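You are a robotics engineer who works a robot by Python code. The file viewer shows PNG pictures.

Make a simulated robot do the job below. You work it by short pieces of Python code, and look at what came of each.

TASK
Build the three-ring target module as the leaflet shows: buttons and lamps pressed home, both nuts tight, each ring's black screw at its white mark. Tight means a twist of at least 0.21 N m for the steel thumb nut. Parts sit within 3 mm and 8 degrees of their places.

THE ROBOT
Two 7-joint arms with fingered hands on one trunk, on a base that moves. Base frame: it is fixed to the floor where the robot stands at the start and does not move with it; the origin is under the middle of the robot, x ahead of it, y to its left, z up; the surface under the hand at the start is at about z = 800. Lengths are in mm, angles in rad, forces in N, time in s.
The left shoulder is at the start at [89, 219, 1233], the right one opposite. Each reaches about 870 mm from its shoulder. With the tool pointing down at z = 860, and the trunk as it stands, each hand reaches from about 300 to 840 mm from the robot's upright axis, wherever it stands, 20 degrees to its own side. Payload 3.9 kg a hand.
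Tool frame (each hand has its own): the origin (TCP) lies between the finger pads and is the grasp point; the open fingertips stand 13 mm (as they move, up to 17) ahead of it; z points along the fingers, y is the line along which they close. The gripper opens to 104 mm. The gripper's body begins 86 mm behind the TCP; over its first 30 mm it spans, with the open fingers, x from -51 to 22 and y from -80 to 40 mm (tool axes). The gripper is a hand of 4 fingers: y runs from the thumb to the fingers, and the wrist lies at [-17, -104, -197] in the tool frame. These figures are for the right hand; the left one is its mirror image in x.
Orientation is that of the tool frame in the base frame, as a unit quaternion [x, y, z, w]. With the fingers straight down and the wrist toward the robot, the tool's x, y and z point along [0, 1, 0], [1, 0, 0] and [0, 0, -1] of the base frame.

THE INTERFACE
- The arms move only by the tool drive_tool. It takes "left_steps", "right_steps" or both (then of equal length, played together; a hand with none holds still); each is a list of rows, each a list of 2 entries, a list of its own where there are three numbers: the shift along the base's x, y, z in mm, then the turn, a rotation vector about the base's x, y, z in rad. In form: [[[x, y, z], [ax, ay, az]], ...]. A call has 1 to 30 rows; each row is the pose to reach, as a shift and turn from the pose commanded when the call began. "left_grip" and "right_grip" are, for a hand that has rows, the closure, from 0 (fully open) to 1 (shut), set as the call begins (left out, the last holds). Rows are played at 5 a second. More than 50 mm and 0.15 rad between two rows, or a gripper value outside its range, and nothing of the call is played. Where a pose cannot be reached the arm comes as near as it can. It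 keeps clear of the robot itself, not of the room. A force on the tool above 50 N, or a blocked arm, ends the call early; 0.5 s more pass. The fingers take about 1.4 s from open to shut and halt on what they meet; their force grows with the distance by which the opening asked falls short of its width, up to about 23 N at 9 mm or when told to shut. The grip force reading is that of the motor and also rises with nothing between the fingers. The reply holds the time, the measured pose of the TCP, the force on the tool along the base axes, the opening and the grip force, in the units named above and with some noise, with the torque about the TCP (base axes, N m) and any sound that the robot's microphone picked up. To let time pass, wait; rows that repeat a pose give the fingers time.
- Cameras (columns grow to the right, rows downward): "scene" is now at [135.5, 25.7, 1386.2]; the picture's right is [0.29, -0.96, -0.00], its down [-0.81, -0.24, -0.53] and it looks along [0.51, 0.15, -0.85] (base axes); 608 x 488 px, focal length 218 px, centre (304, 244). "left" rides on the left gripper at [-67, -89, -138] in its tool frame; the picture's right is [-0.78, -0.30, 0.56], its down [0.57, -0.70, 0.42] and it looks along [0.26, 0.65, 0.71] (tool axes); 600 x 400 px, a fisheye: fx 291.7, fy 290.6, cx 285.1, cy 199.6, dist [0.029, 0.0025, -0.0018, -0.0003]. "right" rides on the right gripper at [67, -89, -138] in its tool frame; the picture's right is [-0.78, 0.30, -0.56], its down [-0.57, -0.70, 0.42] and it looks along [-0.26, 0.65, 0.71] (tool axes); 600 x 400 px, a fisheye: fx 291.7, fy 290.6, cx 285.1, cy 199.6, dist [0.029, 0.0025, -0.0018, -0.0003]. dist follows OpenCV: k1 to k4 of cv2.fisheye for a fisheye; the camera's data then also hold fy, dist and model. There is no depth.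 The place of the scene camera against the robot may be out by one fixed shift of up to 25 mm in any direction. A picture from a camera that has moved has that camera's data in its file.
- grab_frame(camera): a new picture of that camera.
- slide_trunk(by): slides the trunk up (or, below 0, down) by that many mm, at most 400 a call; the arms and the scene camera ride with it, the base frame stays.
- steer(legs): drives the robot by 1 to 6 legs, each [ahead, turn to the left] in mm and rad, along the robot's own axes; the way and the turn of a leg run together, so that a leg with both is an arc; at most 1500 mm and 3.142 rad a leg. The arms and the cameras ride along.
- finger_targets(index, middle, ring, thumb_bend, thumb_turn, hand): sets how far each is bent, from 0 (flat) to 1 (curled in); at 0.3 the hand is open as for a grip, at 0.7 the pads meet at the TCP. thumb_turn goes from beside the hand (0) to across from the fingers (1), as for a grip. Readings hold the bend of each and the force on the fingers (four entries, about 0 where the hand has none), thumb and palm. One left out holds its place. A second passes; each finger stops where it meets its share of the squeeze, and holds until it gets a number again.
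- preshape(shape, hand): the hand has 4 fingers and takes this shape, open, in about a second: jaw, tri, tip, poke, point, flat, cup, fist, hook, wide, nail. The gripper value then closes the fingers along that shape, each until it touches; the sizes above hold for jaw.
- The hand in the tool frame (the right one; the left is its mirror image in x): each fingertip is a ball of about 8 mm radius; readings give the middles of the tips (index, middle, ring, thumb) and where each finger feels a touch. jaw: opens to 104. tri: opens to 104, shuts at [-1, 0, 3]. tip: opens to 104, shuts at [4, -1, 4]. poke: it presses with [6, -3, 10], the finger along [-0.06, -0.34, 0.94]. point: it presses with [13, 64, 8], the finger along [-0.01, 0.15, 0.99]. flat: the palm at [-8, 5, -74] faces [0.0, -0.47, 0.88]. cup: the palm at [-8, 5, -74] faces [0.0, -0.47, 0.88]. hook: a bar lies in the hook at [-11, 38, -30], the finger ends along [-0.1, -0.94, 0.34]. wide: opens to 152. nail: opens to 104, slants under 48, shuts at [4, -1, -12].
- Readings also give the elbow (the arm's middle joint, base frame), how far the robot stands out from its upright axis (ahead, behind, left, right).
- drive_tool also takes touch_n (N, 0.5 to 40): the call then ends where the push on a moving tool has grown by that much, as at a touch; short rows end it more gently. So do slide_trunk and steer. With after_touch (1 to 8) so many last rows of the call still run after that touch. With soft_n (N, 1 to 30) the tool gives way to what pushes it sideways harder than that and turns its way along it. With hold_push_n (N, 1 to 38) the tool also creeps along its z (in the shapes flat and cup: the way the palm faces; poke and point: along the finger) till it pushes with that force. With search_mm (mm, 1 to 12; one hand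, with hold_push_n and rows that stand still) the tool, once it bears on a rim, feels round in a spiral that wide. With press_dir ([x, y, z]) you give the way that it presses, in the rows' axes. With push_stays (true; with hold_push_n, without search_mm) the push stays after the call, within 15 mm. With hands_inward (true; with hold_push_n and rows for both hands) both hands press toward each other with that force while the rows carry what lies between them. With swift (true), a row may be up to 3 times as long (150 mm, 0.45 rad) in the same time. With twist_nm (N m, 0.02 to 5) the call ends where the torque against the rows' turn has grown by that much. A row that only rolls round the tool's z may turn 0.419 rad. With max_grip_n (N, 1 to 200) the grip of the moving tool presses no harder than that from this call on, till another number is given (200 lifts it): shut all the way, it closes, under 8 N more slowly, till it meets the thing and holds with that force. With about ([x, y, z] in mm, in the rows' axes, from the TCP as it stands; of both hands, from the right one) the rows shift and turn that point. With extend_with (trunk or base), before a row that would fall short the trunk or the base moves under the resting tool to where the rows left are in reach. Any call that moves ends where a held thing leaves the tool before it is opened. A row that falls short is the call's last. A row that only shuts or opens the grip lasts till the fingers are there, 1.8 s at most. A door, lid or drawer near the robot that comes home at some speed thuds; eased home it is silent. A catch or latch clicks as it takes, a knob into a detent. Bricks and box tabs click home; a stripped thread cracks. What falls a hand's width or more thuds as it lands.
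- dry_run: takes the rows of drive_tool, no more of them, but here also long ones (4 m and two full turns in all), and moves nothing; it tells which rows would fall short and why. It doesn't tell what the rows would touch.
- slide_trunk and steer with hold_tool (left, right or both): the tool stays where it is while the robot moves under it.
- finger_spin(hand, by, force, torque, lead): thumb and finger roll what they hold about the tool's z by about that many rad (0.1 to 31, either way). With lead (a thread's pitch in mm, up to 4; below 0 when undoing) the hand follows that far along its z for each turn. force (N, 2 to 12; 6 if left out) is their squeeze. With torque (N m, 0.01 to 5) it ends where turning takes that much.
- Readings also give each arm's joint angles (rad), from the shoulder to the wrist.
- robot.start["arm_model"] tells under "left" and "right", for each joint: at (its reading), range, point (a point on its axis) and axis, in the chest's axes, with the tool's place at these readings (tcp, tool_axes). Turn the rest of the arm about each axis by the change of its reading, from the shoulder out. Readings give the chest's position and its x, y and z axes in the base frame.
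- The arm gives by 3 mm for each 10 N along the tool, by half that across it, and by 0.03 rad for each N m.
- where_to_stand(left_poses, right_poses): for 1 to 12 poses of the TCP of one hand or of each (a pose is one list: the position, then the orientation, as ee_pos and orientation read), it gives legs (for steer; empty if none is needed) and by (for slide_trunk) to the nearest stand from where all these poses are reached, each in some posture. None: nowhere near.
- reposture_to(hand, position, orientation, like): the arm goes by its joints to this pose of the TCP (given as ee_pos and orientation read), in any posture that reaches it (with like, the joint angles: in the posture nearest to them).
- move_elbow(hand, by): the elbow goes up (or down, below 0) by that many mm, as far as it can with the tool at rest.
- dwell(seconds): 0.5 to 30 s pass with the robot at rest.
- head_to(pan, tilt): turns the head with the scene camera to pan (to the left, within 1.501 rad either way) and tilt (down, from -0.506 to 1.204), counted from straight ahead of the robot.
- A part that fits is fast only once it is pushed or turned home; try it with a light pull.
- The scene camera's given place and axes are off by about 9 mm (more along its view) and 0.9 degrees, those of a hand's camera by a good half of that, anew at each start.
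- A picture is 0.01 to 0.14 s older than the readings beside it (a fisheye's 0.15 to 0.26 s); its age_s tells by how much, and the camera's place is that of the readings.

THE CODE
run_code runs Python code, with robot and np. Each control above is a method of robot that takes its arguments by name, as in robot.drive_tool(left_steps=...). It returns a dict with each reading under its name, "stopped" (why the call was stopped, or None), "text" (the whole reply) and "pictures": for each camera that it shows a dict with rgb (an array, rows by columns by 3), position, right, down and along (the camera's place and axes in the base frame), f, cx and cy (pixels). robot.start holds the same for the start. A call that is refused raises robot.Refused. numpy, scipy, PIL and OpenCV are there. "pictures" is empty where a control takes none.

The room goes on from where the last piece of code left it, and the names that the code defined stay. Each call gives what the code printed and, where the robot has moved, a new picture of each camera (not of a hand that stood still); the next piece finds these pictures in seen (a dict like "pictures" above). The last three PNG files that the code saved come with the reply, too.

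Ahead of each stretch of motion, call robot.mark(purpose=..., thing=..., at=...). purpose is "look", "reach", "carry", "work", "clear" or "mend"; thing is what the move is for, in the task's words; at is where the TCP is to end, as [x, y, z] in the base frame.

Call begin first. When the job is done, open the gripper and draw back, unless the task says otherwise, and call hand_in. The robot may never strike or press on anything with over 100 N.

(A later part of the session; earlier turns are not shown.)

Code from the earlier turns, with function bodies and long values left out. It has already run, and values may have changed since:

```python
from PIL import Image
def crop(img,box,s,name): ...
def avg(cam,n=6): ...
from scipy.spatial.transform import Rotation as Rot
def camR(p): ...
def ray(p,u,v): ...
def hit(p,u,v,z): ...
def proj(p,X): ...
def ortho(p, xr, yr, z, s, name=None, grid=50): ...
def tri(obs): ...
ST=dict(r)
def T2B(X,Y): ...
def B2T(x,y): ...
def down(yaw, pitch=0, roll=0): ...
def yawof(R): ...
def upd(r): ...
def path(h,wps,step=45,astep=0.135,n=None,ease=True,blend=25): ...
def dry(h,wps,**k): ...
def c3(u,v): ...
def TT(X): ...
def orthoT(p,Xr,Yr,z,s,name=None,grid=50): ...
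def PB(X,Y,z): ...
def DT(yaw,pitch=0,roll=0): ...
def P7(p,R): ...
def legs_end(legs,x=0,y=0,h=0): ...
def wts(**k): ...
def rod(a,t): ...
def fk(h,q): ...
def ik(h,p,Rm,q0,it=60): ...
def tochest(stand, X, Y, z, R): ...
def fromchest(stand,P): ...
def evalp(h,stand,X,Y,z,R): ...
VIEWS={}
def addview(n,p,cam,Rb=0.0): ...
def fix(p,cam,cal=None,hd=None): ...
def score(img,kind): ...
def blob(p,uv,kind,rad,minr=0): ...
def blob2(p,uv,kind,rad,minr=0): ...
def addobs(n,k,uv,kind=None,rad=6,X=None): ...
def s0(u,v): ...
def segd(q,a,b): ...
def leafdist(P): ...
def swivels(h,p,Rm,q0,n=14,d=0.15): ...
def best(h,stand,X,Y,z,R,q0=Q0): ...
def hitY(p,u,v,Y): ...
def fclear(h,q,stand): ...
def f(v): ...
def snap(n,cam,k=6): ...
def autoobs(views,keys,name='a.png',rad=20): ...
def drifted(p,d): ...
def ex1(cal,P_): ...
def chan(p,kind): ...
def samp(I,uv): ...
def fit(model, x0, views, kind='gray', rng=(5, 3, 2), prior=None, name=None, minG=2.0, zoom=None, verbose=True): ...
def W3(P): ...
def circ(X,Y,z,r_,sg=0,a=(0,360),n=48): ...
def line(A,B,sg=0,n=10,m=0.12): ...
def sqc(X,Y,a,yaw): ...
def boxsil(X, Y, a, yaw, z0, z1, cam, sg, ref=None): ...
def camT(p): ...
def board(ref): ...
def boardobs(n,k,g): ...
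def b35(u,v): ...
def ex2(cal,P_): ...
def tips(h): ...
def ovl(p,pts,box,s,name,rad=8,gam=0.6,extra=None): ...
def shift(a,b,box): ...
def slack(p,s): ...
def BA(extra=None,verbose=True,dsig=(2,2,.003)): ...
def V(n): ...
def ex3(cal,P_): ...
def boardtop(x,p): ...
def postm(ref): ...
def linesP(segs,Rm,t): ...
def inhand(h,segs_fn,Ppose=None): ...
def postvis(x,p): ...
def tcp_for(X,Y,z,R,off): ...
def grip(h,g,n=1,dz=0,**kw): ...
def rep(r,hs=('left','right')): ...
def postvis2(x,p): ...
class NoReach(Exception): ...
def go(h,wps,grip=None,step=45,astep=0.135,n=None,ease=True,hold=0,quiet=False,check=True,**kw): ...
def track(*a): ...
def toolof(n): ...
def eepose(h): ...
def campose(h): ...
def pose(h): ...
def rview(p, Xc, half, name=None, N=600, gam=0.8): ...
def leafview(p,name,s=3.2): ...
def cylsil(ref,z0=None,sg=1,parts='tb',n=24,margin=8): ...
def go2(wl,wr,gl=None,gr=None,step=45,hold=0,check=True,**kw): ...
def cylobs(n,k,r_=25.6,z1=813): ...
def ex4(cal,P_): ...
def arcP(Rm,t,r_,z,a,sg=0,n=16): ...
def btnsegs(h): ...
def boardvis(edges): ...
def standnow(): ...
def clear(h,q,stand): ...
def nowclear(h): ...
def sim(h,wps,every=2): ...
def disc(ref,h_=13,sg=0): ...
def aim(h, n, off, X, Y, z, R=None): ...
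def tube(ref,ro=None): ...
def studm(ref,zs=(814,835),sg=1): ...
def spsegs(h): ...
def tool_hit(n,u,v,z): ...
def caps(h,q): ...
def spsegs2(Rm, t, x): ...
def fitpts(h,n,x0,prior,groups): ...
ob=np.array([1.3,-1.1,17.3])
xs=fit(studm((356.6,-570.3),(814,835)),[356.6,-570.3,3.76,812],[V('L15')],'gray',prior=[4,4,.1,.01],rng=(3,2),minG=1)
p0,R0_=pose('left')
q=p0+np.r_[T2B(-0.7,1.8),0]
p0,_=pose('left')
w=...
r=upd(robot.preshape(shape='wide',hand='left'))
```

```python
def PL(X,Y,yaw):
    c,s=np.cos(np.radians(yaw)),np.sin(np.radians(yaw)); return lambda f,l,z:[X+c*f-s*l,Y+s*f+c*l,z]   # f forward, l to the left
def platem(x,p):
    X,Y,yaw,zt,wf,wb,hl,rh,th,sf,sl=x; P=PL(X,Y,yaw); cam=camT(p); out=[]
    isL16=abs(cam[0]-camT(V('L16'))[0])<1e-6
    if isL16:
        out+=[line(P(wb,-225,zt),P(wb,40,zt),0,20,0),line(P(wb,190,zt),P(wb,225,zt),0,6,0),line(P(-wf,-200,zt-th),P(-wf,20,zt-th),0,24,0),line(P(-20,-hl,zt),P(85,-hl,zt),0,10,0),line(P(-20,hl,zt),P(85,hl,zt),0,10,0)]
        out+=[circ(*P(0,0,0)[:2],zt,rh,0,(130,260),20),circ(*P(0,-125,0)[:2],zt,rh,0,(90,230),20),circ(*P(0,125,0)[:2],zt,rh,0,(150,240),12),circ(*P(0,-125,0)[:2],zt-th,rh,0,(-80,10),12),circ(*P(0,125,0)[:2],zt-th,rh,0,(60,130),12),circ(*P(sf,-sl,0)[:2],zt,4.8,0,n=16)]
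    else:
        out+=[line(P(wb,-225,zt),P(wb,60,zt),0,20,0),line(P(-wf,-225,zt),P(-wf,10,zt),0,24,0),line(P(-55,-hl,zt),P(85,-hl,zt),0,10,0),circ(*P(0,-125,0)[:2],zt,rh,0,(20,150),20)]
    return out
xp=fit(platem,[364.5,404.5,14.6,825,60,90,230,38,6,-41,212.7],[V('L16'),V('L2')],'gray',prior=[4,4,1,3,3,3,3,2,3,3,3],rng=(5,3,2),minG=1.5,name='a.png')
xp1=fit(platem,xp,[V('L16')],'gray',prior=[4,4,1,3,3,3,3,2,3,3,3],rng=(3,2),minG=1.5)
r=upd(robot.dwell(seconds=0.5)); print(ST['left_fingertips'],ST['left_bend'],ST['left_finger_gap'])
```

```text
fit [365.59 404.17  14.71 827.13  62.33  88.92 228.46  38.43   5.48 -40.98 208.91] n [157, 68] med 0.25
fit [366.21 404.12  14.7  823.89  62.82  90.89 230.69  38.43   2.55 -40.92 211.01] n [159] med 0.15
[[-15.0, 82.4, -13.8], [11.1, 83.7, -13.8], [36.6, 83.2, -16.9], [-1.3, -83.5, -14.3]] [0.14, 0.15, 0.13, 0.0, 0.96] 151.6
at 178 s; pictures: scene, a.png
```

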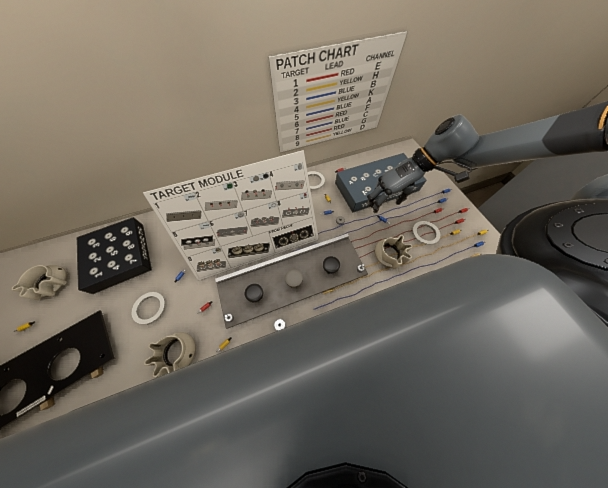

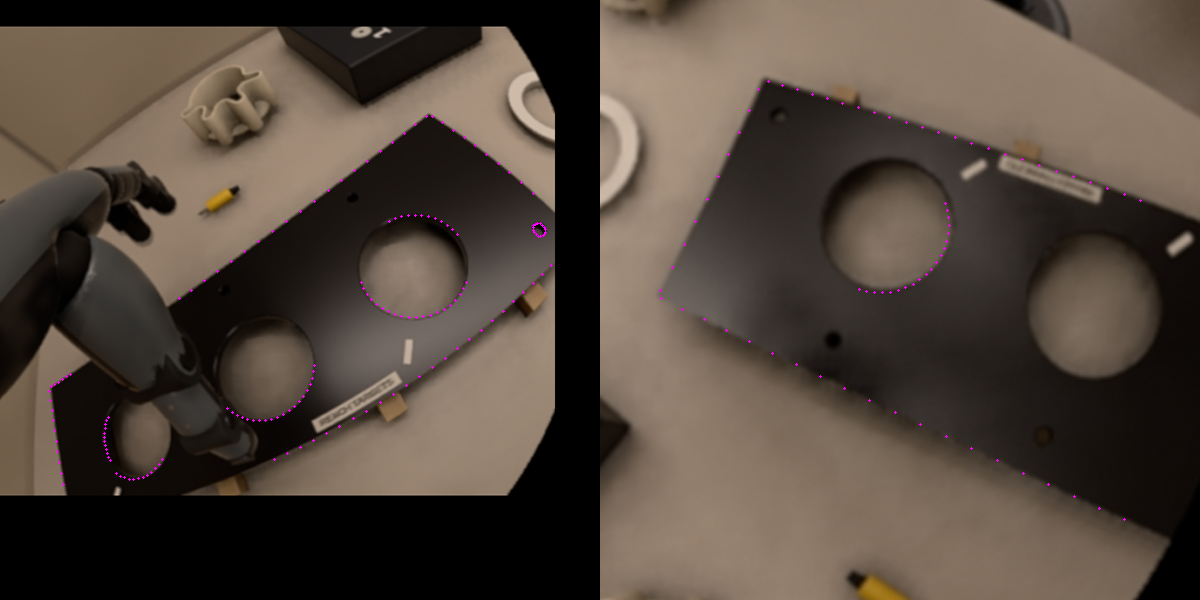

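```python
Pp=PL(365.8,404.1,14.7); RP=DT(14.7); g=PB(*Pp(65.5,0,826.8))
st=standnow(); print(st,ST['trunk travel left (down, up)'])
def simq(h,q,st,pts):
    for P,R in pts:
        p_,Rm=tochest(st,*P,R); q,ok=ik(h,p_,Rm,q); print(np.round(P),ok,q.round(2),fromchest(st,fk(h,q)[2][3]).round())
    return q
q=simq('left',np.array(ST['left_joint angles']),st,[(TT(g),RP)])
st2=(*st[:3],st[3]+60)
q=simq('left',q,st2,[((430,420,887),RP),((440,350,915),DT(10)),((450,250,915),DT(5)),((460,150,915),DT(0)),((460,50,915),DT(0)),((460,-50,915),DT(0)),((460,-150,915),DT(0)),((460,-250,905),DT(0)),((461,-357,885),DT(0.5)),((461,-357,855),DT(0.5))])
r=dry('left',[(g,RP),(g+[0,0,30],RP),(PB(450,250,855),DT(5)),(PB(460,50,855),DT(0)),(PB(460,-250,845),DT(0)),(PB(461,-357,795),DT(0.5))])
def ringtop(n,k): pass
print(tri([(V('L2'),*c3(520,285)),(V('S0'),*s0(850,712))]))
ims=[rview(V('L2'),PB(318,3,840),80,N=500),rview(V('R5'),PB(318,3,840),80,N=500),rview(V('R2'),PB(375,-712,840),80,N=500),rview(V('R3'),PB(375,-712,840),80,N=500),rview(V('L16'),PB(690,390,840),80,N=500),rview(V('L15'),PB(375,-712,840),80,N=500)]
Image.fromarray(np.vstack([np.hstack(ims[:3]),np.hstack(ims[3:])])).save('a.png')
```

```text
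(np.float64(74.78478649815939), np.float64(-301.32999470418594), np.float64(-0.31227562801596065), 1311.4) [-763.0, 177.0]
[429. 421. 827.] True [-0.27  1.29 -0.24  1.12  1.93 -0.41 -0.58] [ 127.  198. 1225.]
[430 420 887] True [-0.27  1.29 -0.24  1.12  1.93 -0.41 -0.57] [ 127.  198. 1285.]
[440 350 915] True [-0.42  1.58 -0.39  1.52  1.84 -0.13 -0.21] [ 125.  211. 1360.]
[450 250 915] True [ 0.63  1.8  -1.57  1.76  2.81  0.08 -0.99] [ 190.  206. 1420.]
[460 150 915] True [ 1.44  1.67 -2.43  1.97  2.81  0.33 -0.94] [ 240.  192. 1441.]
[460  50 915] False [ 1.55  1.59 -2.52  2.25  2.81  0.59 -0.9 ] [ 264.  183. 1446.]
[460 -50 915] False [ 1.58  1.31 -2.52  2.38  2.81  0.79 -0.73] [ 337.  146. 1439.]
[ 460 -150  915] False [ 1.16  1.69 -2.02  2.45  2.81  1.05 -1.46] [ 232.  197. 1425.]
[ 460 -250  905] False [-0.52 -0.07 -0.39  2.12  2.81  1.02 -2.95] [  27. -116. 1107.]
[ 461 -357  885] True [-0.48 -0.27 -0.56  1.89  2.51  0.98 -2.78] [  49. -174. 1113.]
[ 461 -357  855] True [-0.46 -0.26 -0.53  1.8   2.5   0.91 -2.74] [  55. -171. 1110.]
left 22 rows: every row is in reach
left fingertips at the last pose, as now bent (base frame): [[623.0, -210.0, 809.0], [618.0, -184.0, 808.0], [610.0, -159.0, 812.0], [460.0, -242.0, 809.0]]
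(array([271.281, 135.939, 900.443]), [array([ 0.9, -0.2]), array([ 0.4, -0.5])])
at 178 s; pictures: scene, a.png
```

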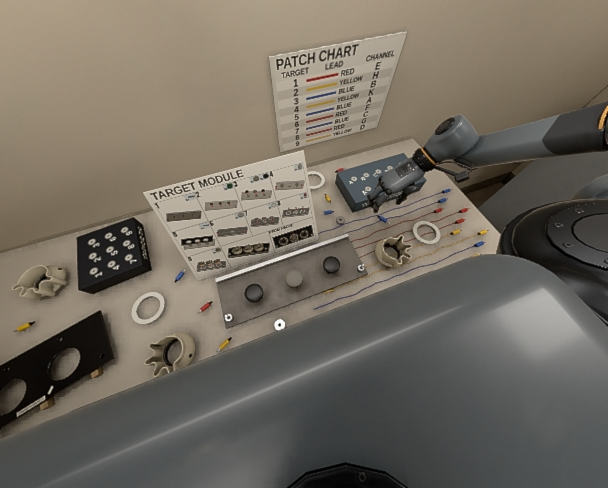

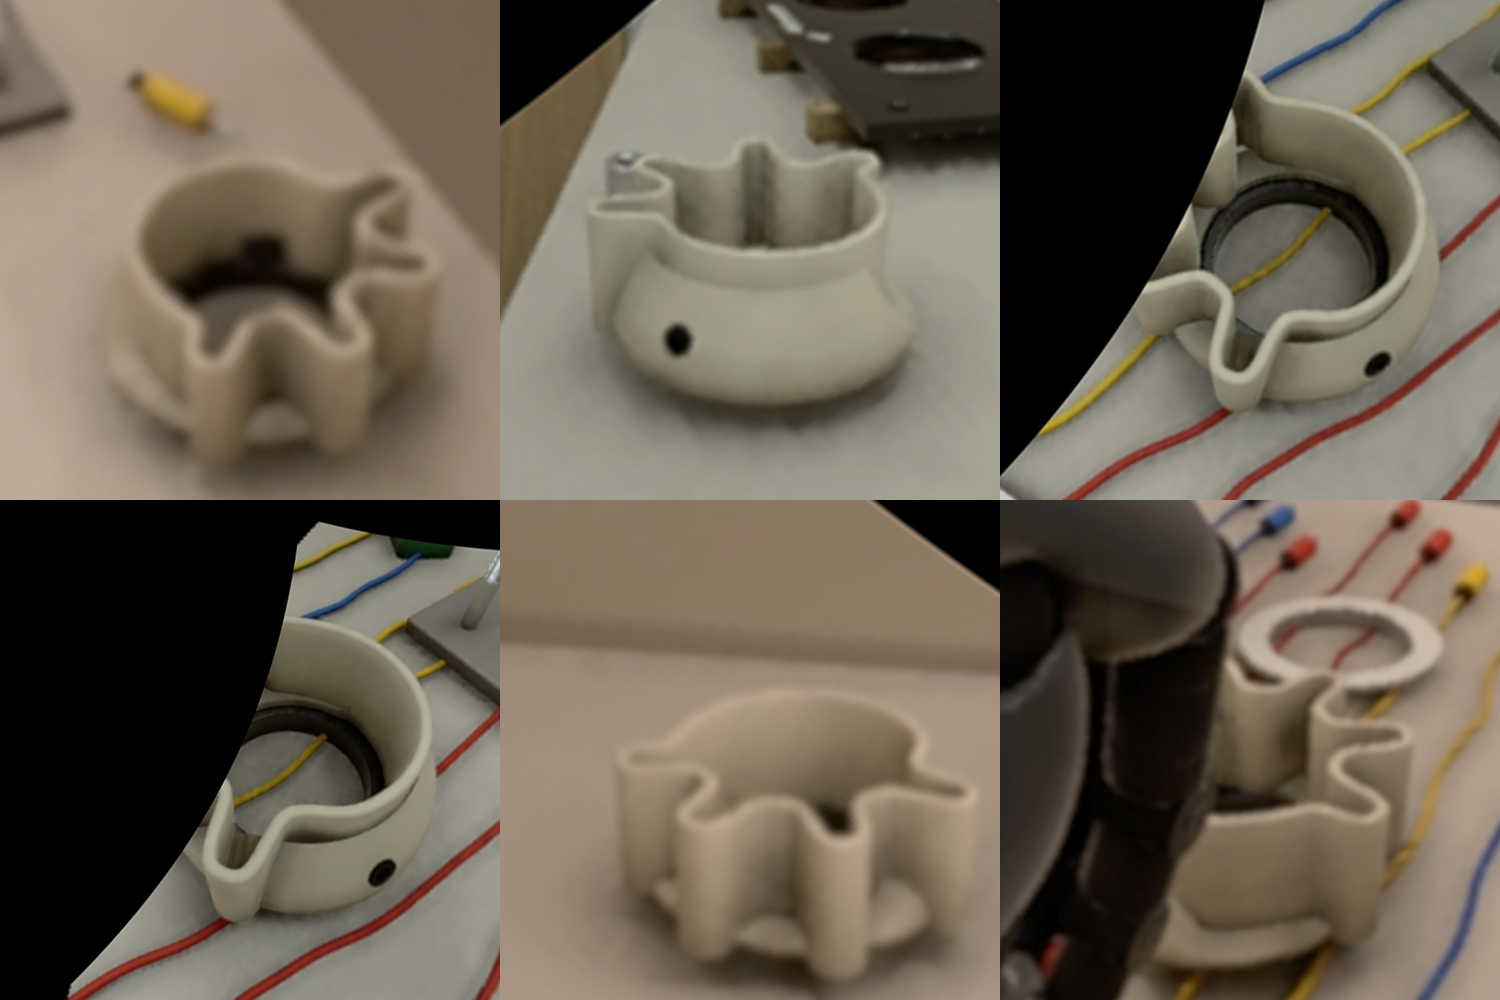

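```python
seed=[0.154,1.155,-0.67,1.854,0.714,-0.642,0.473]
for stz,P,R in [(0,TT(g),RP),(30,(450,250,892),DT(5)),(30,(460,50,892),DT(0)),(30,(460,-80,892),DT(0)),(30,(460,-200,892),DT(0)),(30,(461,-357,860),DT(0))]:
    s_=(*st[:3],st[3]+stz); p_,Rm=tochest(s_,*P,R); print(P)
    qs=sorted(swivels('left',p_,Rm,seed,12,0.3),key=lambda q:fk('left',q)[2][3][2])
    for q in qs[::3]: print('    ',q.round(2),fromchest(s_,fk('left',q)[2][3]).round())
```

```text
[429.2 420.7 826.8]
     [-0.11  0.77  0.7   0.71 -1.86  0.89  2.02] [ 141.  136. 1115.]
     [-0.22  0.99  0.15  0.71 -1.24  0.68  2.01] [ 124.  165. 1155.]
     [-0.24  1.2  -0.36  0.78 -0.58  0.5   1.85] [ 125.  187. 1196.]
     [-0.15  1.37 -0.79  0.93  0.09  0.38  1.53] [ 141.  201. 1233.]
     [ 0.07  1.5  -1.22  1.07  0.7   0.34  1.14] [ 168.  207. 1264.]
     [ 0.47  1.54 -1.8   1.14  1.16  0.4   0.87] [ 206.  205. 1285.]
     [ 0.89  1.43 -2.46  1.15  1.53  0.56  0.78] [ 257.  192. 1293.]
(450, 250, 892)
     [-0.06  0.09  0.82  1.8   0.52 -1.33 -0.71] [ 148.  -31. 1055.]
     [-0.19  0.2   0.68  1.81  0.63 -1.24 -0.58] [ 110.   -2. 1063.]
     [-0.5   0.67  0.32  1.83  0.88 -0.86 -0.18] [  33.  102. 1141.]
     [-0.58  0.98  0.24  1.47 -1.67  0.6   2.59] [  39.  159. 1208.]
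     [-0.67  1.18  0.03  1.82  0.93 -0.42  0.27] [  45.  183. 1257.]
     [-0.63  1.37 -0.12  1.49 -1.11  0.24  2.45] [  75.  200. 1293.]
     [-0.67  1.46 -0.22  1.77  0.55 -0.15  0.89] [  83.  205. 1316.]
     [-0.65  1.5  -0.28  1.74  0.36 -0.09  1.11] [  89.  207. 1322.]
     [-0.63  1.52 -0.33  1.66 -0.04 -0.01  1.53] [  95.  208. 1325.]
(460, 50, 892)
     [-0.34 -0.27  0.32  2.17  0.19 -1.21 -0.53] [  82. -149. 1066.]
     [-0.49  0.1   0.1   2.18  0.28 -1.08 -0.18] [  28.  -54. 1075.]
     [-0.58  0.68 -0.13  2.17  0.29 -0.83  0.4 ] [  12.   92. 1145.]
     [-0.54  1.19 -0.37  2.14  0.11 -0.61  1.03] [  63.  181. 1238.]
     [-0.29  1.53 -0.74  2.1  -0.18 -0.51  1.64] [ 130.  210. 1310.]
     [ 0.21  1.68 -1.31  2.09 -0.39 -0.49  2.01] [ 177.  211. 1347.]
     [ 0.78  1.69 -1.94  2.07 -0.54 -0.5   2.25] [ 210.  205. 1369.]
     [ 1.31  1.6  -2.52  2.03 -0.67 -0.53  2.51] [ 251.  193. 1392.]
(460, -80, 892)
     [-0.58 -0.06 -0.26  2.2  -0.16 -1.02  0.03] [  12. -112. 1083.]
     [-0.52  0.35 -0.39  2.21 -0.13 -1.    0.45] [  15.    2. 1093.]
     [-0.42  0.74 -0.55  2.22 -0.13 -0.97  0.86] [  52.  100. 1131.]
     [-0.09  1.2  -0.93  2.24 -0.16 -0.93  1.42] [ 144.  182. 1213.]
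     [ 0.42  1.39 -1.5   2.24 -0.21 -0.92  1.82] [ 223.  196. 1277.]
     [ 0.99  1.38 -2.12  2.23 -0.27 -0.92  2.13] [ 289.  179. 1326.]
(460, -200, 892)
     [-0.37  0.3  -0.72  2.11 -0.44 -1.14  0.75] [  54.  -16. 1072.]
     [-0.56 -0.08 -0.59  2.08 -0.53 -1.02  0.37] [  15. -126. 1083.]
     [-0.69 -0.35 -0.53  2.06 -0.57 -0.92  0.1 ] [  12. -203. 1112.]
     [ 0.33  0.95 -1.37  2.19 -0.17 -1.26  1.6 ] [ 240.  135. 1166.]
     [ 0.89  1.01 -1.91  2.22 -0.07 -1.25  2.03] [ 341.  125. 1248.]
     [ 1.42  0.81 -2.41  2.22  0.04 -1.18  2.48] [ 422.   52. 1336.]
(461, -357, 860)
     [-0.09  0.09 -1.04  1.7  -0.6  -1.25  1.11] [ 134.  -77. 1051.]
     [ 0.21  0.3  -1.27  1.76 -0.36 -1.39  1.41] [ 219.  -23. 1065.]
     [-0.51 -0.33 -0.77  1.63 -0.94 -0.94  0.71] [  47. -197. 1094.]
     [ 0.89  0.45 -1.82  1.86  0.11 -1.43  2.03] [ 382.  -13. 1172.]
     [ 1.4   0.28 -2.21  1.9   0.42 -1.26  2.51] [ 448.  -93. 1286.]
     [ 1.83 -0.05 -2.48  1.92  0.62 -0.97  2.95] [ 427. -212. 1376.]
at 178 s; pictures: none, as the robot has not moved
```

```python
r=upd(robot.preshape(shape='jaw',hand='left'))
r=upd(robot.move_elbow(hand='left',by=-120)); nowclear('left')
r=go('left',[(g+[0,0,45],RP),(g+[0,0,22],RP)],grip=0.33,hold=2); nowclear('left')
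snap('L17','left'); VIEWS['L17']['stand']=None
def platem2(x,p):
    X,Y,yaw,zt,wf,wb,hl,rh,th=x; P=PL(X,Y,yaw)
    if abs(p['position'][2]-V('L16')['position'][2])<1e-6: return platem([*x,-41,211],p)[:-1]
    return [line(P(wb,-225,zt),P(wb,-30,zt),0,20,0),line(P(10,-hl,zt),P(85,-hl,zt),0,10,0),circ(*P(0,0,0)[:2],zt,rh,0,(200,300),20),circ(*P(0,-125,0)[:2],zt,rh,0,(80,200),20),circ(*P(0,-125,0)[:2],zt-th,rh,0,(-90,-10),12)]
xp=fit(platem2,[365.8,404.1,14.7,826.3,62.3,90,228.6,38.1,6.3],[V('L16'),V('L17')],'gray',prior=[4,4,1,3,2,2,2,1,1],rng=(5,3,2),minG=1.5,name='a.png')
```

```text
left [-0.627, 0.984, 0.496, 1.496, 1.384, -0.77, -0.386] elbow [  28.7  163.  1194.3] [('mid/B0', 256), ('palm/B0', 267), ('thumb/B0', 271)]
t 182.1 stopped: None
  left T [430.4 421.7 849.4] yawT 14.7 tiltT [0.1 0.1] F [ 0.1  0.4 -0.6] Tq [ 0.03 -0.02 -0.03] gap 71.3 gf 0.0 [0.0, 0.0, 0.0, 0.0, 0.0, 0.0]
left [-0.323, 0.979, 0.288, 1.206, 1.356, -0.721, -0.468] elbow [  96.8  164.8 1161.6] [('palm/B0', 222), ('mid/B0', 223), ('thumb/B0', 235)]
fit [365.71 404.39  14.62 823.54  62.22  91.18 230.87  37.97   1.98] n [143, 65] med 0.22
at 182 s; pictures: scene, left, a.png
```

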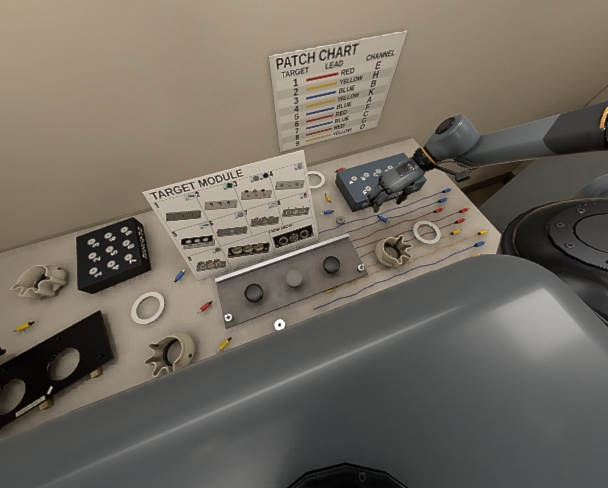

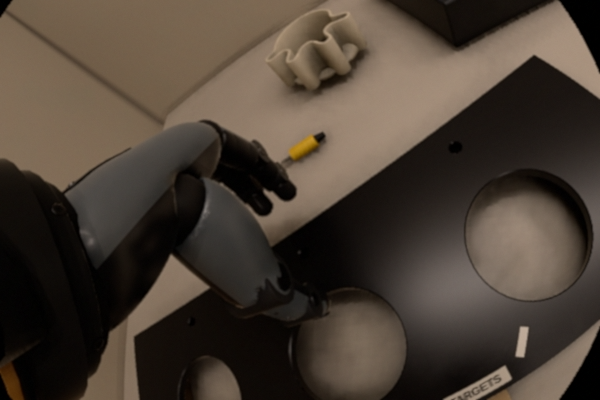

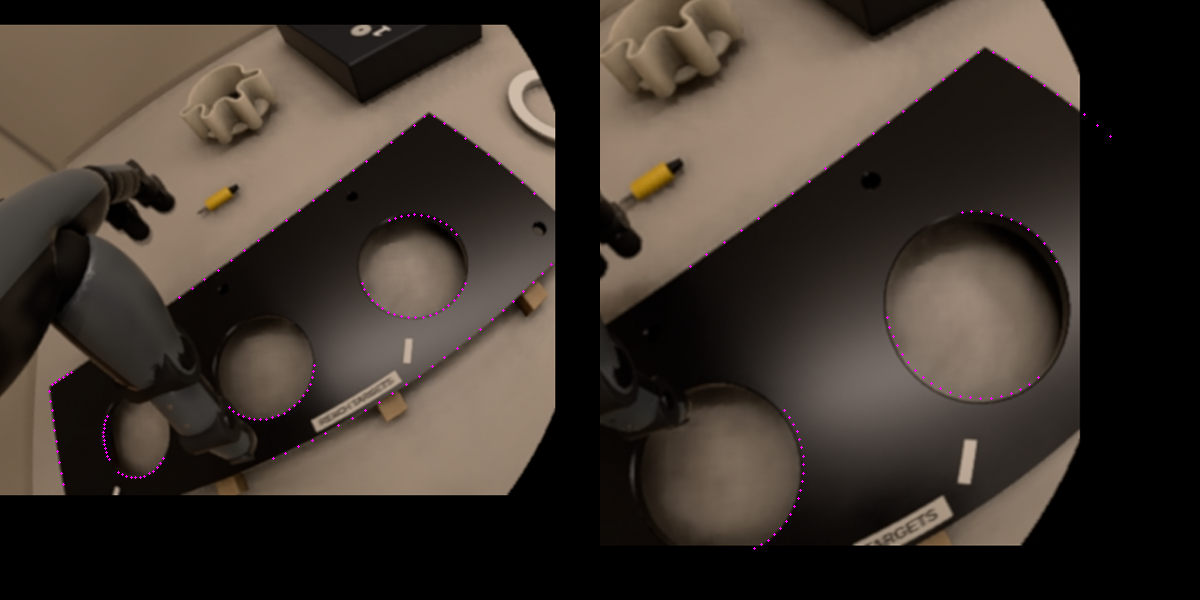

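```python
ovl(V('L17'),[],(430,120,600,380),4,'a.png',gam=0.5)
o=[]
for n,uv in [('L16',(474.5,277)),('L17',(521.5,342)),('L2',c3(904,639)),('S9',(50,390))]:
    c=blob2(VIEWS[n]['p'],uv,'bright',{'L16':16,'L17':22,'L2':9,'S9':6}[n],3); o.append((V(n),*c)); print(n,c)
for s in ([0,1],[0,1,2],[0,1,2,3],[0,1,3]):
    X,e=tri([o[i] for i in s]); print(TT(X),e)
ims=[rview(V('L10'),PB(355,205,815),45,N=600,gam=0.6),rview(V('R5'),PB(355,205,815),45,N=600,gam=0.6)]
Image.fromarray(np.hstack(ims)).save('b.png')
```

```text
L16 [474.335 276.683]
L17 [521.727 341.285]
L2 [500.923 212.477]
S9 [ 50.122 389.542]
[343.1 308.8 827.3] [array([-0.5,  0.4]), array([ 0.7, -0.6])]
[342.8 309.1 830.1] [array([-0.8,  0.2]), array([1.2, 0.2]), array([-0.1,  0.1])]
[341.7 308.2 824.1] [array([0.8, 2.7]), array([1.4, 1.5]), array([-0.4,  0.9]), array([-0.3, -0.7])]
[342.2 308.4 822.9] [array([0.3, 2.5]), array([0.4, 0.7]), array([ 0.1, -1. ])]
at 182 s; pictures: a.png, b.png
```

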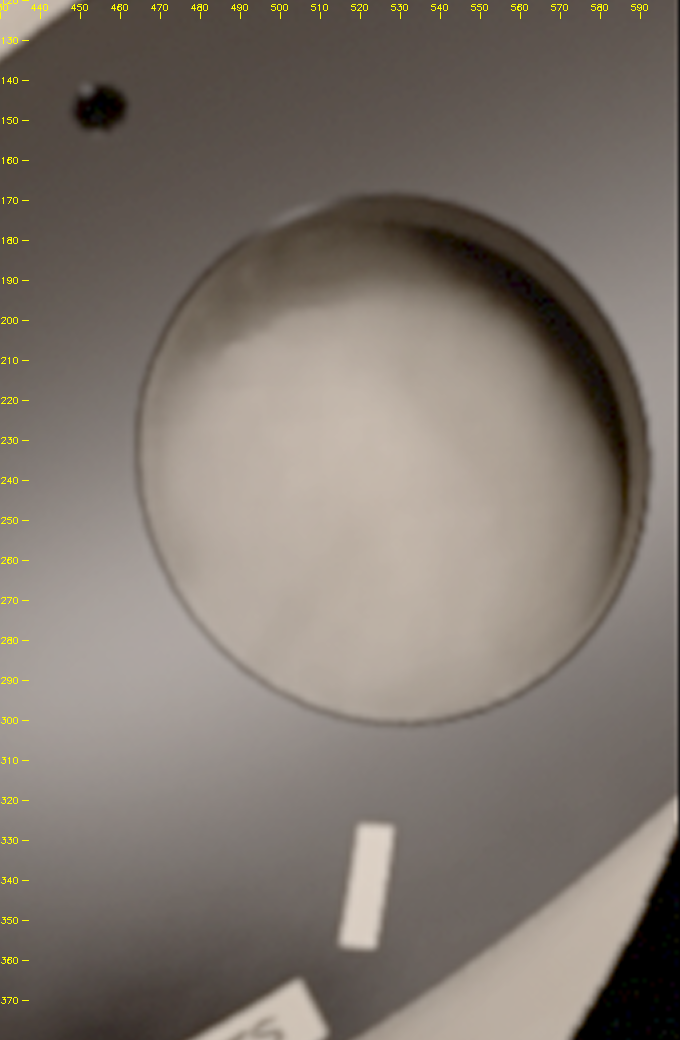

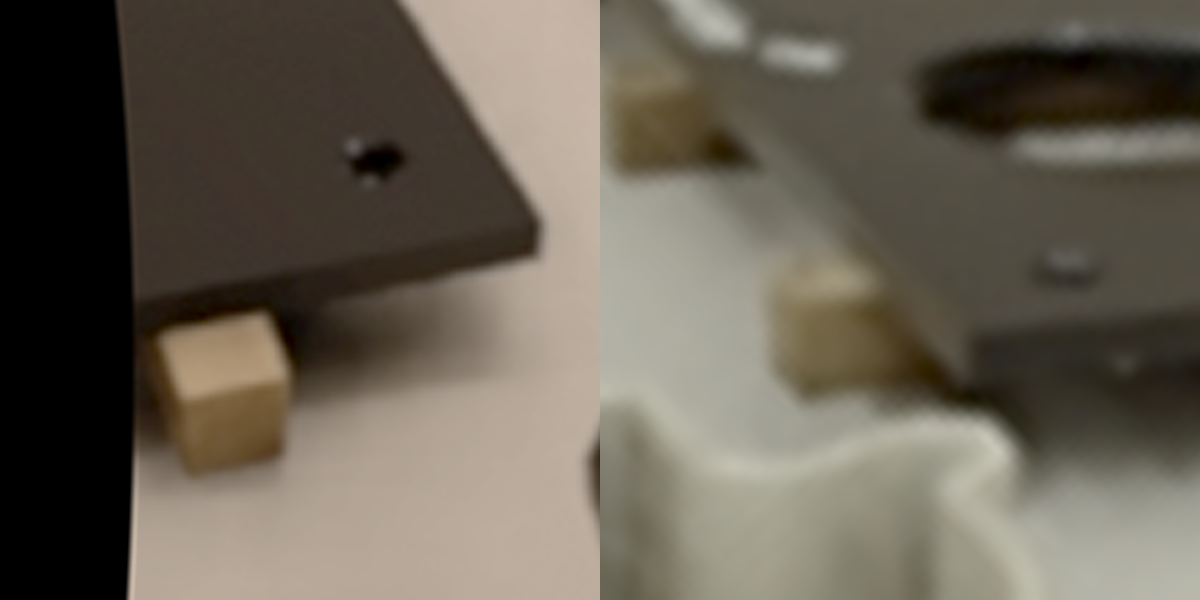

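```python
Pp=PL(366.0,404.2,14.65); RP=DT(14.65); g=PB(*Pp(65.6,0,824.5))
r=go('left',[(g+[0,0,8],RP),(g,RP)],step=8,ease=False,touch_n=4)
if r['stopped'] is None:
    r=grip('left',1.0,n=1,max_grip_n=200); r=grip('left',1.0,n=2)
    snap('L18','left'); VIEWS['L18']['stand']=None
    p0,R0_=pose('left')
    robot.mark(purpose='carry',thing='front plate',at=PB(461,-357,860).round().tolist())
    r=go('left',[(p0+[0,0,12],None)],step=4,ease=False,hold=3); print(ST['left_fingertips'])
    snap('L19','left'); VIEWS['L19']['stand']=None
    print(shift(VIEWS['L18']['p']['rgb'],VIEWS['L19']['p']['rgb'],(420,100,600,400)))
```

```text
t 183.5 stopped: None
  left T [429.9 419.9 822.9] yawT 14.7 tiltT [0.2 0.1] F [-0.2  0.4  0.7] Tq [0.   0.   0.02] gap 71.6 gf 0.1 [0.0, 0.0, 0.1, 0.0, 0.1, 0.1]
t 185.2 stopped: None
  left T [429.7 419.7 822.8] yawT 14.7 tiltT [0.2 0.1] F [-0.1 -0.7  0.2] Tq [-0.02 -0.    0.02] gap 45.8 gf 22.7 [12.4, 7.7, 3.2, 0.0, 22.9, 0.1]
  tips [[-10.0, 30.3, 4.4], [11.1, 30.1, 3.4], [32.2, 31.1, 0.5], [0.4, -35.3, 2.3]]
t 185.7 stopped: None
  left T [429.7 419.6 822.8] yawT 14.7 tiltT [0.1 0.1] F [ 0.6 -0.3  0. ] Tq [-0.01 -0.01 -0.03] gap 44.5 gf 22.8 [12.3, 7.8, 3.2, 0.0, 23.3, 0.1]
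  tips [[-10.0, 30.3, 4.4], [11.1, 30.1, 3.4], [32.2, 31.1, 0.5], [0.4, -35.3, 2.3]]
t 187.0 stopped: None
  left T [430.4 419.3 834.9] yawT 14.8 tiltT [ 0.2 -0.2] F [ 0.3 -0.3 -5.4] Tq [ 0.05 -0.26  0.  ] gap 43.5 gf 22.8 [12.6, 7.6, 2.7, 0.0, 23.3, 0.1]
[[-9.1, 29.4, 4.5], [11.1, 30.1, 3.4], [31.1, 29.8, -0.5], [0.4, -35.3, 2.3]]
((-0.10475798846451312, 2.0600768962501945), 0.6444884000707556)
at 187 s; pictures: scene, left
```

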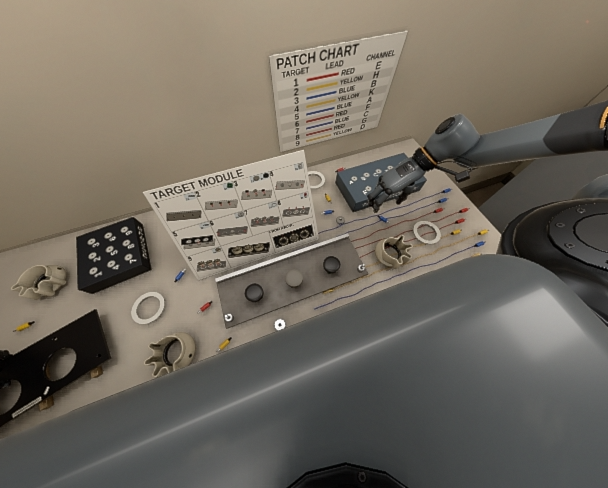

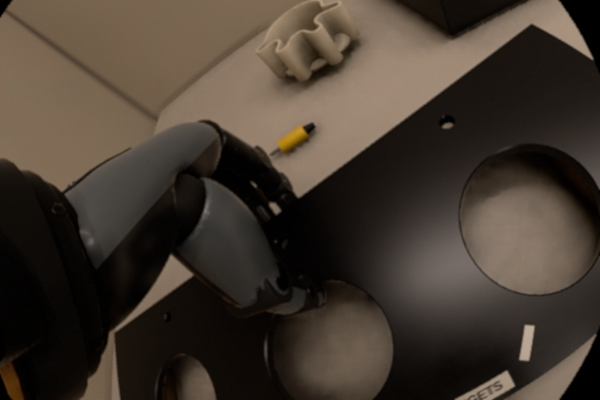

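```python
# plate frame: origin top face at the middle hole's centre, x to the left, y forward, z down (like the left tool)
def platesegs(Rm,t,x):
    S=[([-225,91,0],[-35,91,0],0,0,1),([-130,91,0],[-35,91,0],0,0,1),([-230.7,35,0],[-230.7,88,0],0,0,1),([230.7,20,0],[230.7,88,0],0,0,1),([165,91,0],[226,91,0],0,0,1),([-95,-62.3,8],[-70,-62.3,8],0,0,1)]
    out=linesP(S,Rm,t)
    out+=[arcP(Rm,t+Rm.apply([-125,0,0]),38,0,(-80,60),0,24),arcP(Rm,t,38,0,(130,250),0,20),arcP(Rm,t+Rm.apply([125,0,0]),38,0,(130,190),0,10)]
    return out
def platefit(n,x0,name=None,rng=(5,3,2)):
    return fit(inhand('left',platesegs,toolof(n)),x0,[V(n)],'gray',prior=[3,3,3,3,3,3],rng=rng,minG=1.2,name=name)
def plateworld(n,x,pose_=None):
    p0,R0_=pose_ or toolof(n); Rm=R0_*Rot.from_rotvec(np.radians(x[3:6])); t=p0+R0_.apply(x[:3])
    return {k:TT(t+Rm.apply(v)) for k,v in dict(M=[0,0,0],hL=[212.6,-41,8],hR=[-212.6,-41,8],back=[0,91,8]).items()}
x18=platefit('L18',[0,-66,-1.2,0,0,0],'a.png'); print(plateworld('L18',x18))
x19=platefit('L19',x18,'b.png'); print(plateworld('L19',x19))
```

```text
fit [  2.78 -66.75  -1.29   0.06  -0.2    0.12] n [103] med 0.11
{'M': array([364.9, 404.8, 823.5]), 'hL': array([271.7, 600.2, 814.7]), 'hR': array([378.8, 188.7, 816.1]), 'back': array([453. , 427.7, 815.7])}
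fit [  3.01 -67.91  -0.98  -0.84  -1.11   0.4 ] n [92] med 0.11
{'M': array([364.7, 404.1, 835. ]), 'hL': array([272.5, 599.7, 821.1]), 'hR': array([377.9, 187.9, 831.4]), 'back': array([453.1, 426.5, 828.7])}
at 187 s; pictures: a.png, b.png
```

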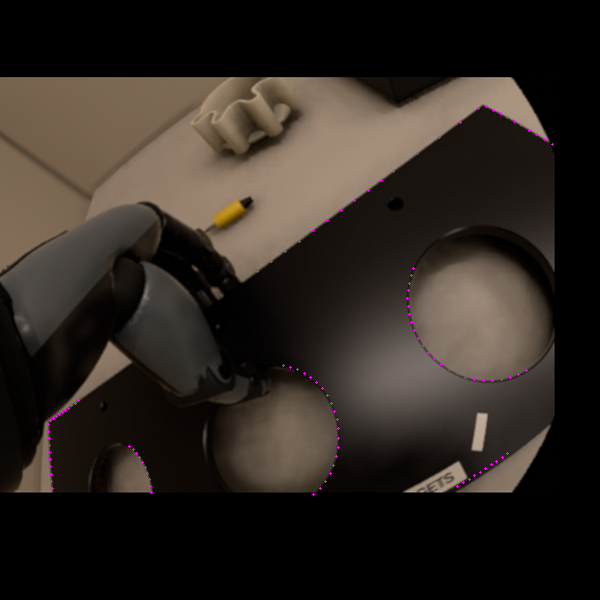

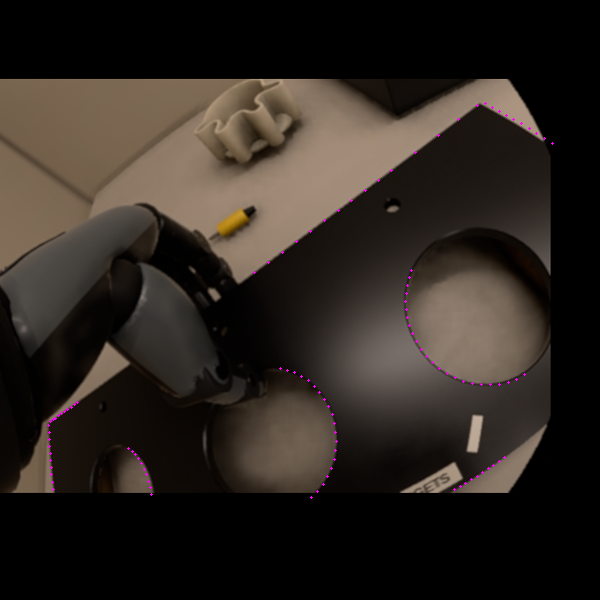

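```python
def platesegs(Rm,t,x):
    S=[([-225,91,0],[-35,91,0],1,0,1),([-130,91,0],[-35,91,0],1,0,1),([-230.7,45,0],[-230.7,88,0],1,0,1),([-230.7,45,0],[-230.7,88,0],1,0.05,.95),([230.7,88,0],[230.7,20,0],1,0,1),([165,91,0],[226,91,0],1,0,1),([-70,-62.3,8],[-95,-62.3,8],1,0,1)]
    out=linesP(S,Rm,t)
    out+=[arcP(Rm,t+Rm.apply([-125,0,0]),38,0,(-80,60),-1,24),arcP(Rm,t,38,0,(130,250),-1,20),arcP(Rm,t+Rm.apply([125,0,0]),38,0,(130,190),-1,10)]
    return out
x18=platefit('L18',x18,None); print(plateworld('L18',x18))
x19=platefit('L19',x18,'b.png',rng=(8,5,3,2)); print(plateworld('L19',x19))
```

```text
fit [  3.62 -67.    -1.49   0.04  -0.3    0.2 ] n [94] med 0.08
{'M': array([364.4, 405.5, 823.7]), 'hL': array([271.5, 601. , 814.5]), 'hR': array([378.1, 189.4, 816.6]), 'back': array([452.6, 428.3, 816. ])}
fit [  3.98 -68.68  -1.5   -1.06  -0.59  -0.06] n [90] med 0.09
{'M': array([363.7, 404.8, 835.5]), 'hL': array([270. , 599.8, 823.3]), 'hR': array([378.7, 188.8, 829.9]), 'back': array([451.9, 428.1, 829.6])}
at 187 s; pictures: b.png
```

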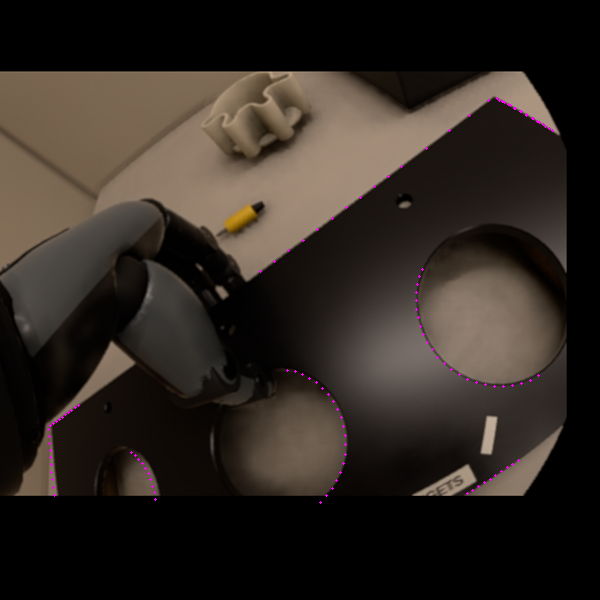

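```python
RPl=DT(0.5,-1.0,0)   # pitched so that the sagging plate hangs level
Rm=RPl*Rot.from_rotvec(np.radians(x19[3:6]-[0,x18[4],0])); print('plate normal',np.degrees(B2T(*Rm.apply([0,0,1])[:2])))
p0,R0_=pose('left'); tgt=PB(395.5,-357.5,0)-RPl.apply(x19[:3]); tgt[2]=882; print(TT(tgt))
w=[(p0+[0,0,55],None),(PB(445,300,895),DT(8,-1)),(PB(458,150,895),DT(2,-1)),(PB(463,-100,895),RPl),(tgt+[0,0,10],RPl),(tgt,RPl)]
rows=path('left',w,step=34); print(len(rows))
r=go('left',w,step=34,hold=2); nowclear('left'); print(ST['left_fingertips'])
snap('L20','left'); snap('R17','right'); snap('S10','scene')
for n in ['L20','R17','S10']: VIEWS[n]['stand']=None
x20=platefit('L20',x19,'a.png',rng=(8,5,3,2)); print(plateworld('L20',x20))
rview(V('R17'),PB(357,-570,860),60,'b.png'); crop(VIEWS['S10']['p']['rgb'],(200,220,400,340),6,'c.png')
```

```text
plate normal [ 0.062 -0.282]
[ 464.2 -360.9  882. ]
27
t 189.2 stopped: stopped in row 9 (left hand): the held thing left the tool; the commanded pose is now the measured one
  left T [447.4 254.5 896.8] yawT 6.4 tiltT [-1.9 -0. ] F [0.4 0.6 0.1] Tq [-0.05  0.02  0.03] gap 12.5 gf 0.0 [0.1, 0.1, 0.0, 0.0, 0.0, 0.0]
left [-0.628, 0.911, 0.291, 1.909, 0.949, -0.787, 0.042] elbow [  17.2  147.2 1170. ] [('mid/B0', 117), ('ringf/B0', 144), ('palm/B0', 148)]
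[[-8.3, 14.5, 4.0], [11.1, 14.4, 3.9], [31.5, 21.4, 0.0], [-0.2, -14.8, 3.8]]
fit [ -1.75 -67.22   3.    -8.24   2.41  -1.29] n [43] med 0.12
{'M': array([380.6, 244.7, 896. ]), 'hL': array([312.5, 450.3, 892.9]), 'hR': array([369.6,  29.4, 874. ]), 'back': array([471.1, 256.8, 898.3])}
at 190 s; pictures: scene, left, a.png, b.png, c.png
```

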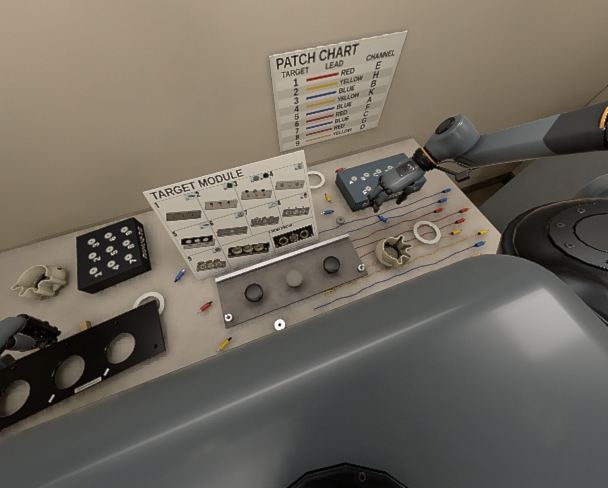

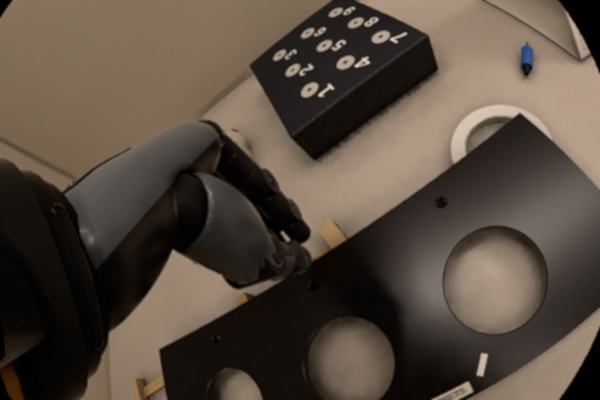

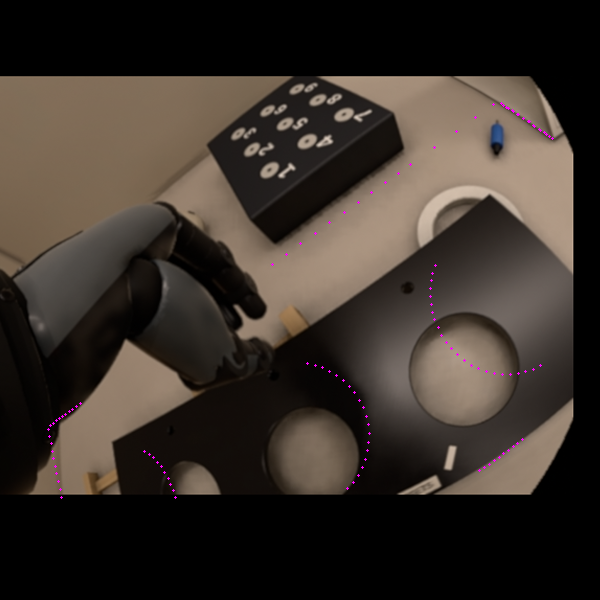

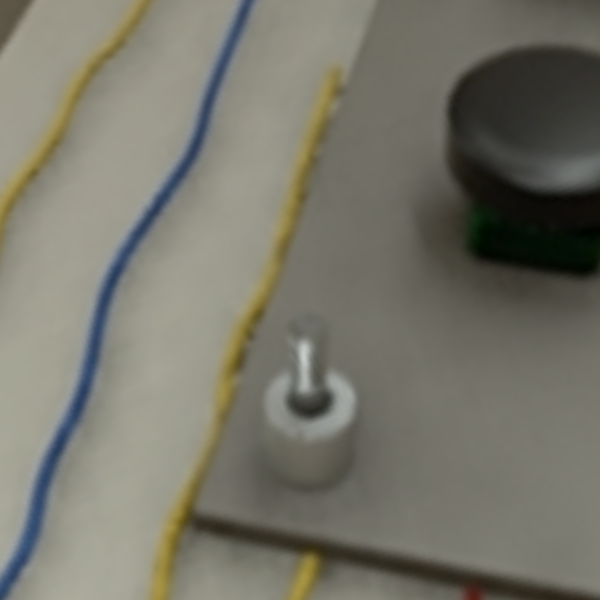

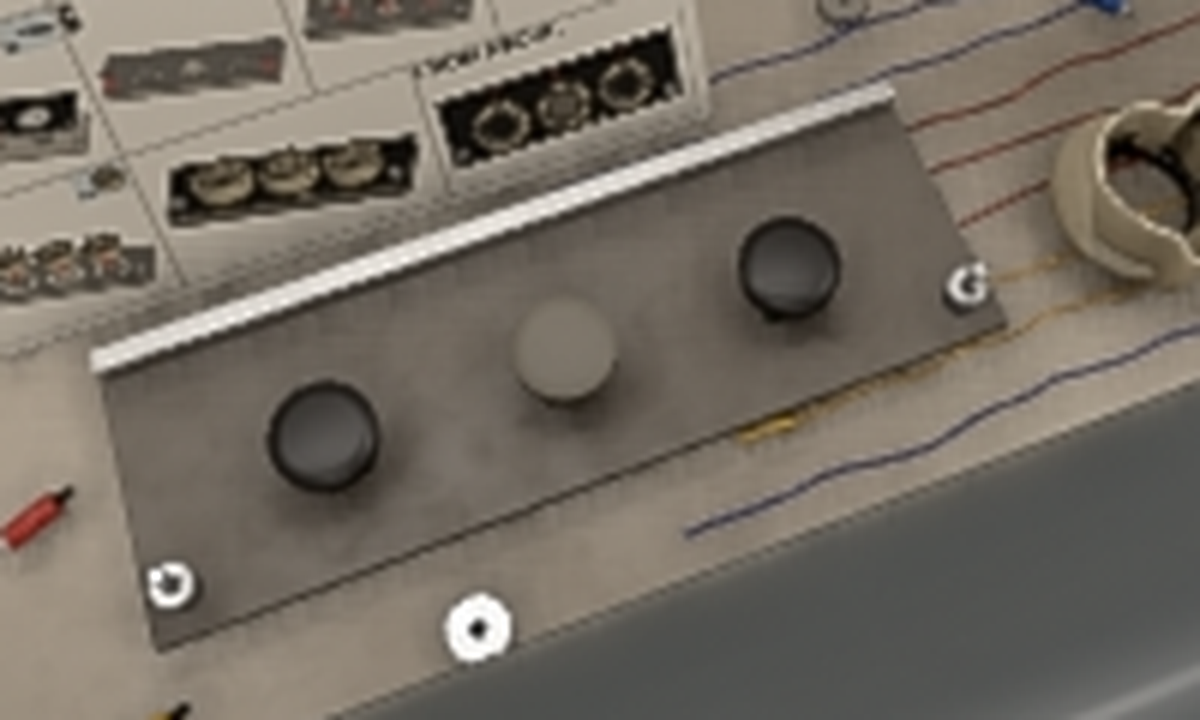

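```python
print(r['text'][-300:])
r=upd(robot.dwell(seconds=1.0)); rep(r)
snap('L21','left'); snap('S11','scene'); snap('R18','right')
for n in ['L21','R18','S11']: VIEWS[n]['stand']=None
crop(VIEWS['S11']['p']['rgb'],(0,250,260,440),5,'a.png')
crop(VIEWS['R18']['p']['rgb'],(100,0,400,120),5,'b.png')
Image.fromarray(VIEWS['L21']['p']['rgb']).resize((1200,800),Image.BICUBIC).save('c.png')
```

```text
out: [470.0, 237.0, 610.0, 586.0]
chest position: [153.5, -268.1, 1311.3]
chest axes: [[0.9639, 0.2663, -0.0004], [-0.2663, 0.9639, -0.0012], [0.0001, 0.0013, 1.0]]
head pan, tilt: [-0.351, 1.098]
stopped in row 9 (left hand): the held thing left the tool; the commanded pose is now the measured one
t 192.9 stopped: None
  left T [447.2 253.8 897.1] yawT 6.4 tiltT [-1.8 -0. ] F [-0.4  0.3  0.2] Tq [-0.    0.02 -0.02] gap 0.0 gf 22.7 [0.0, 0.1, 0.0, 0.1, 0.0, 0.0]
  right T [ 483.7 -691.2  949.8] yawT 84.7 tiltT [-0.1 -0. ] F [-0.   0.3  0.8] Tq [ 0.   -0.02 -0.03] gap 62.4 gf 0.0 [0.0, 0.0, 0.0, 0.0, 0.0, 0.1]
at 194 s; pictures: scene, a.png, b.png, c.png
```

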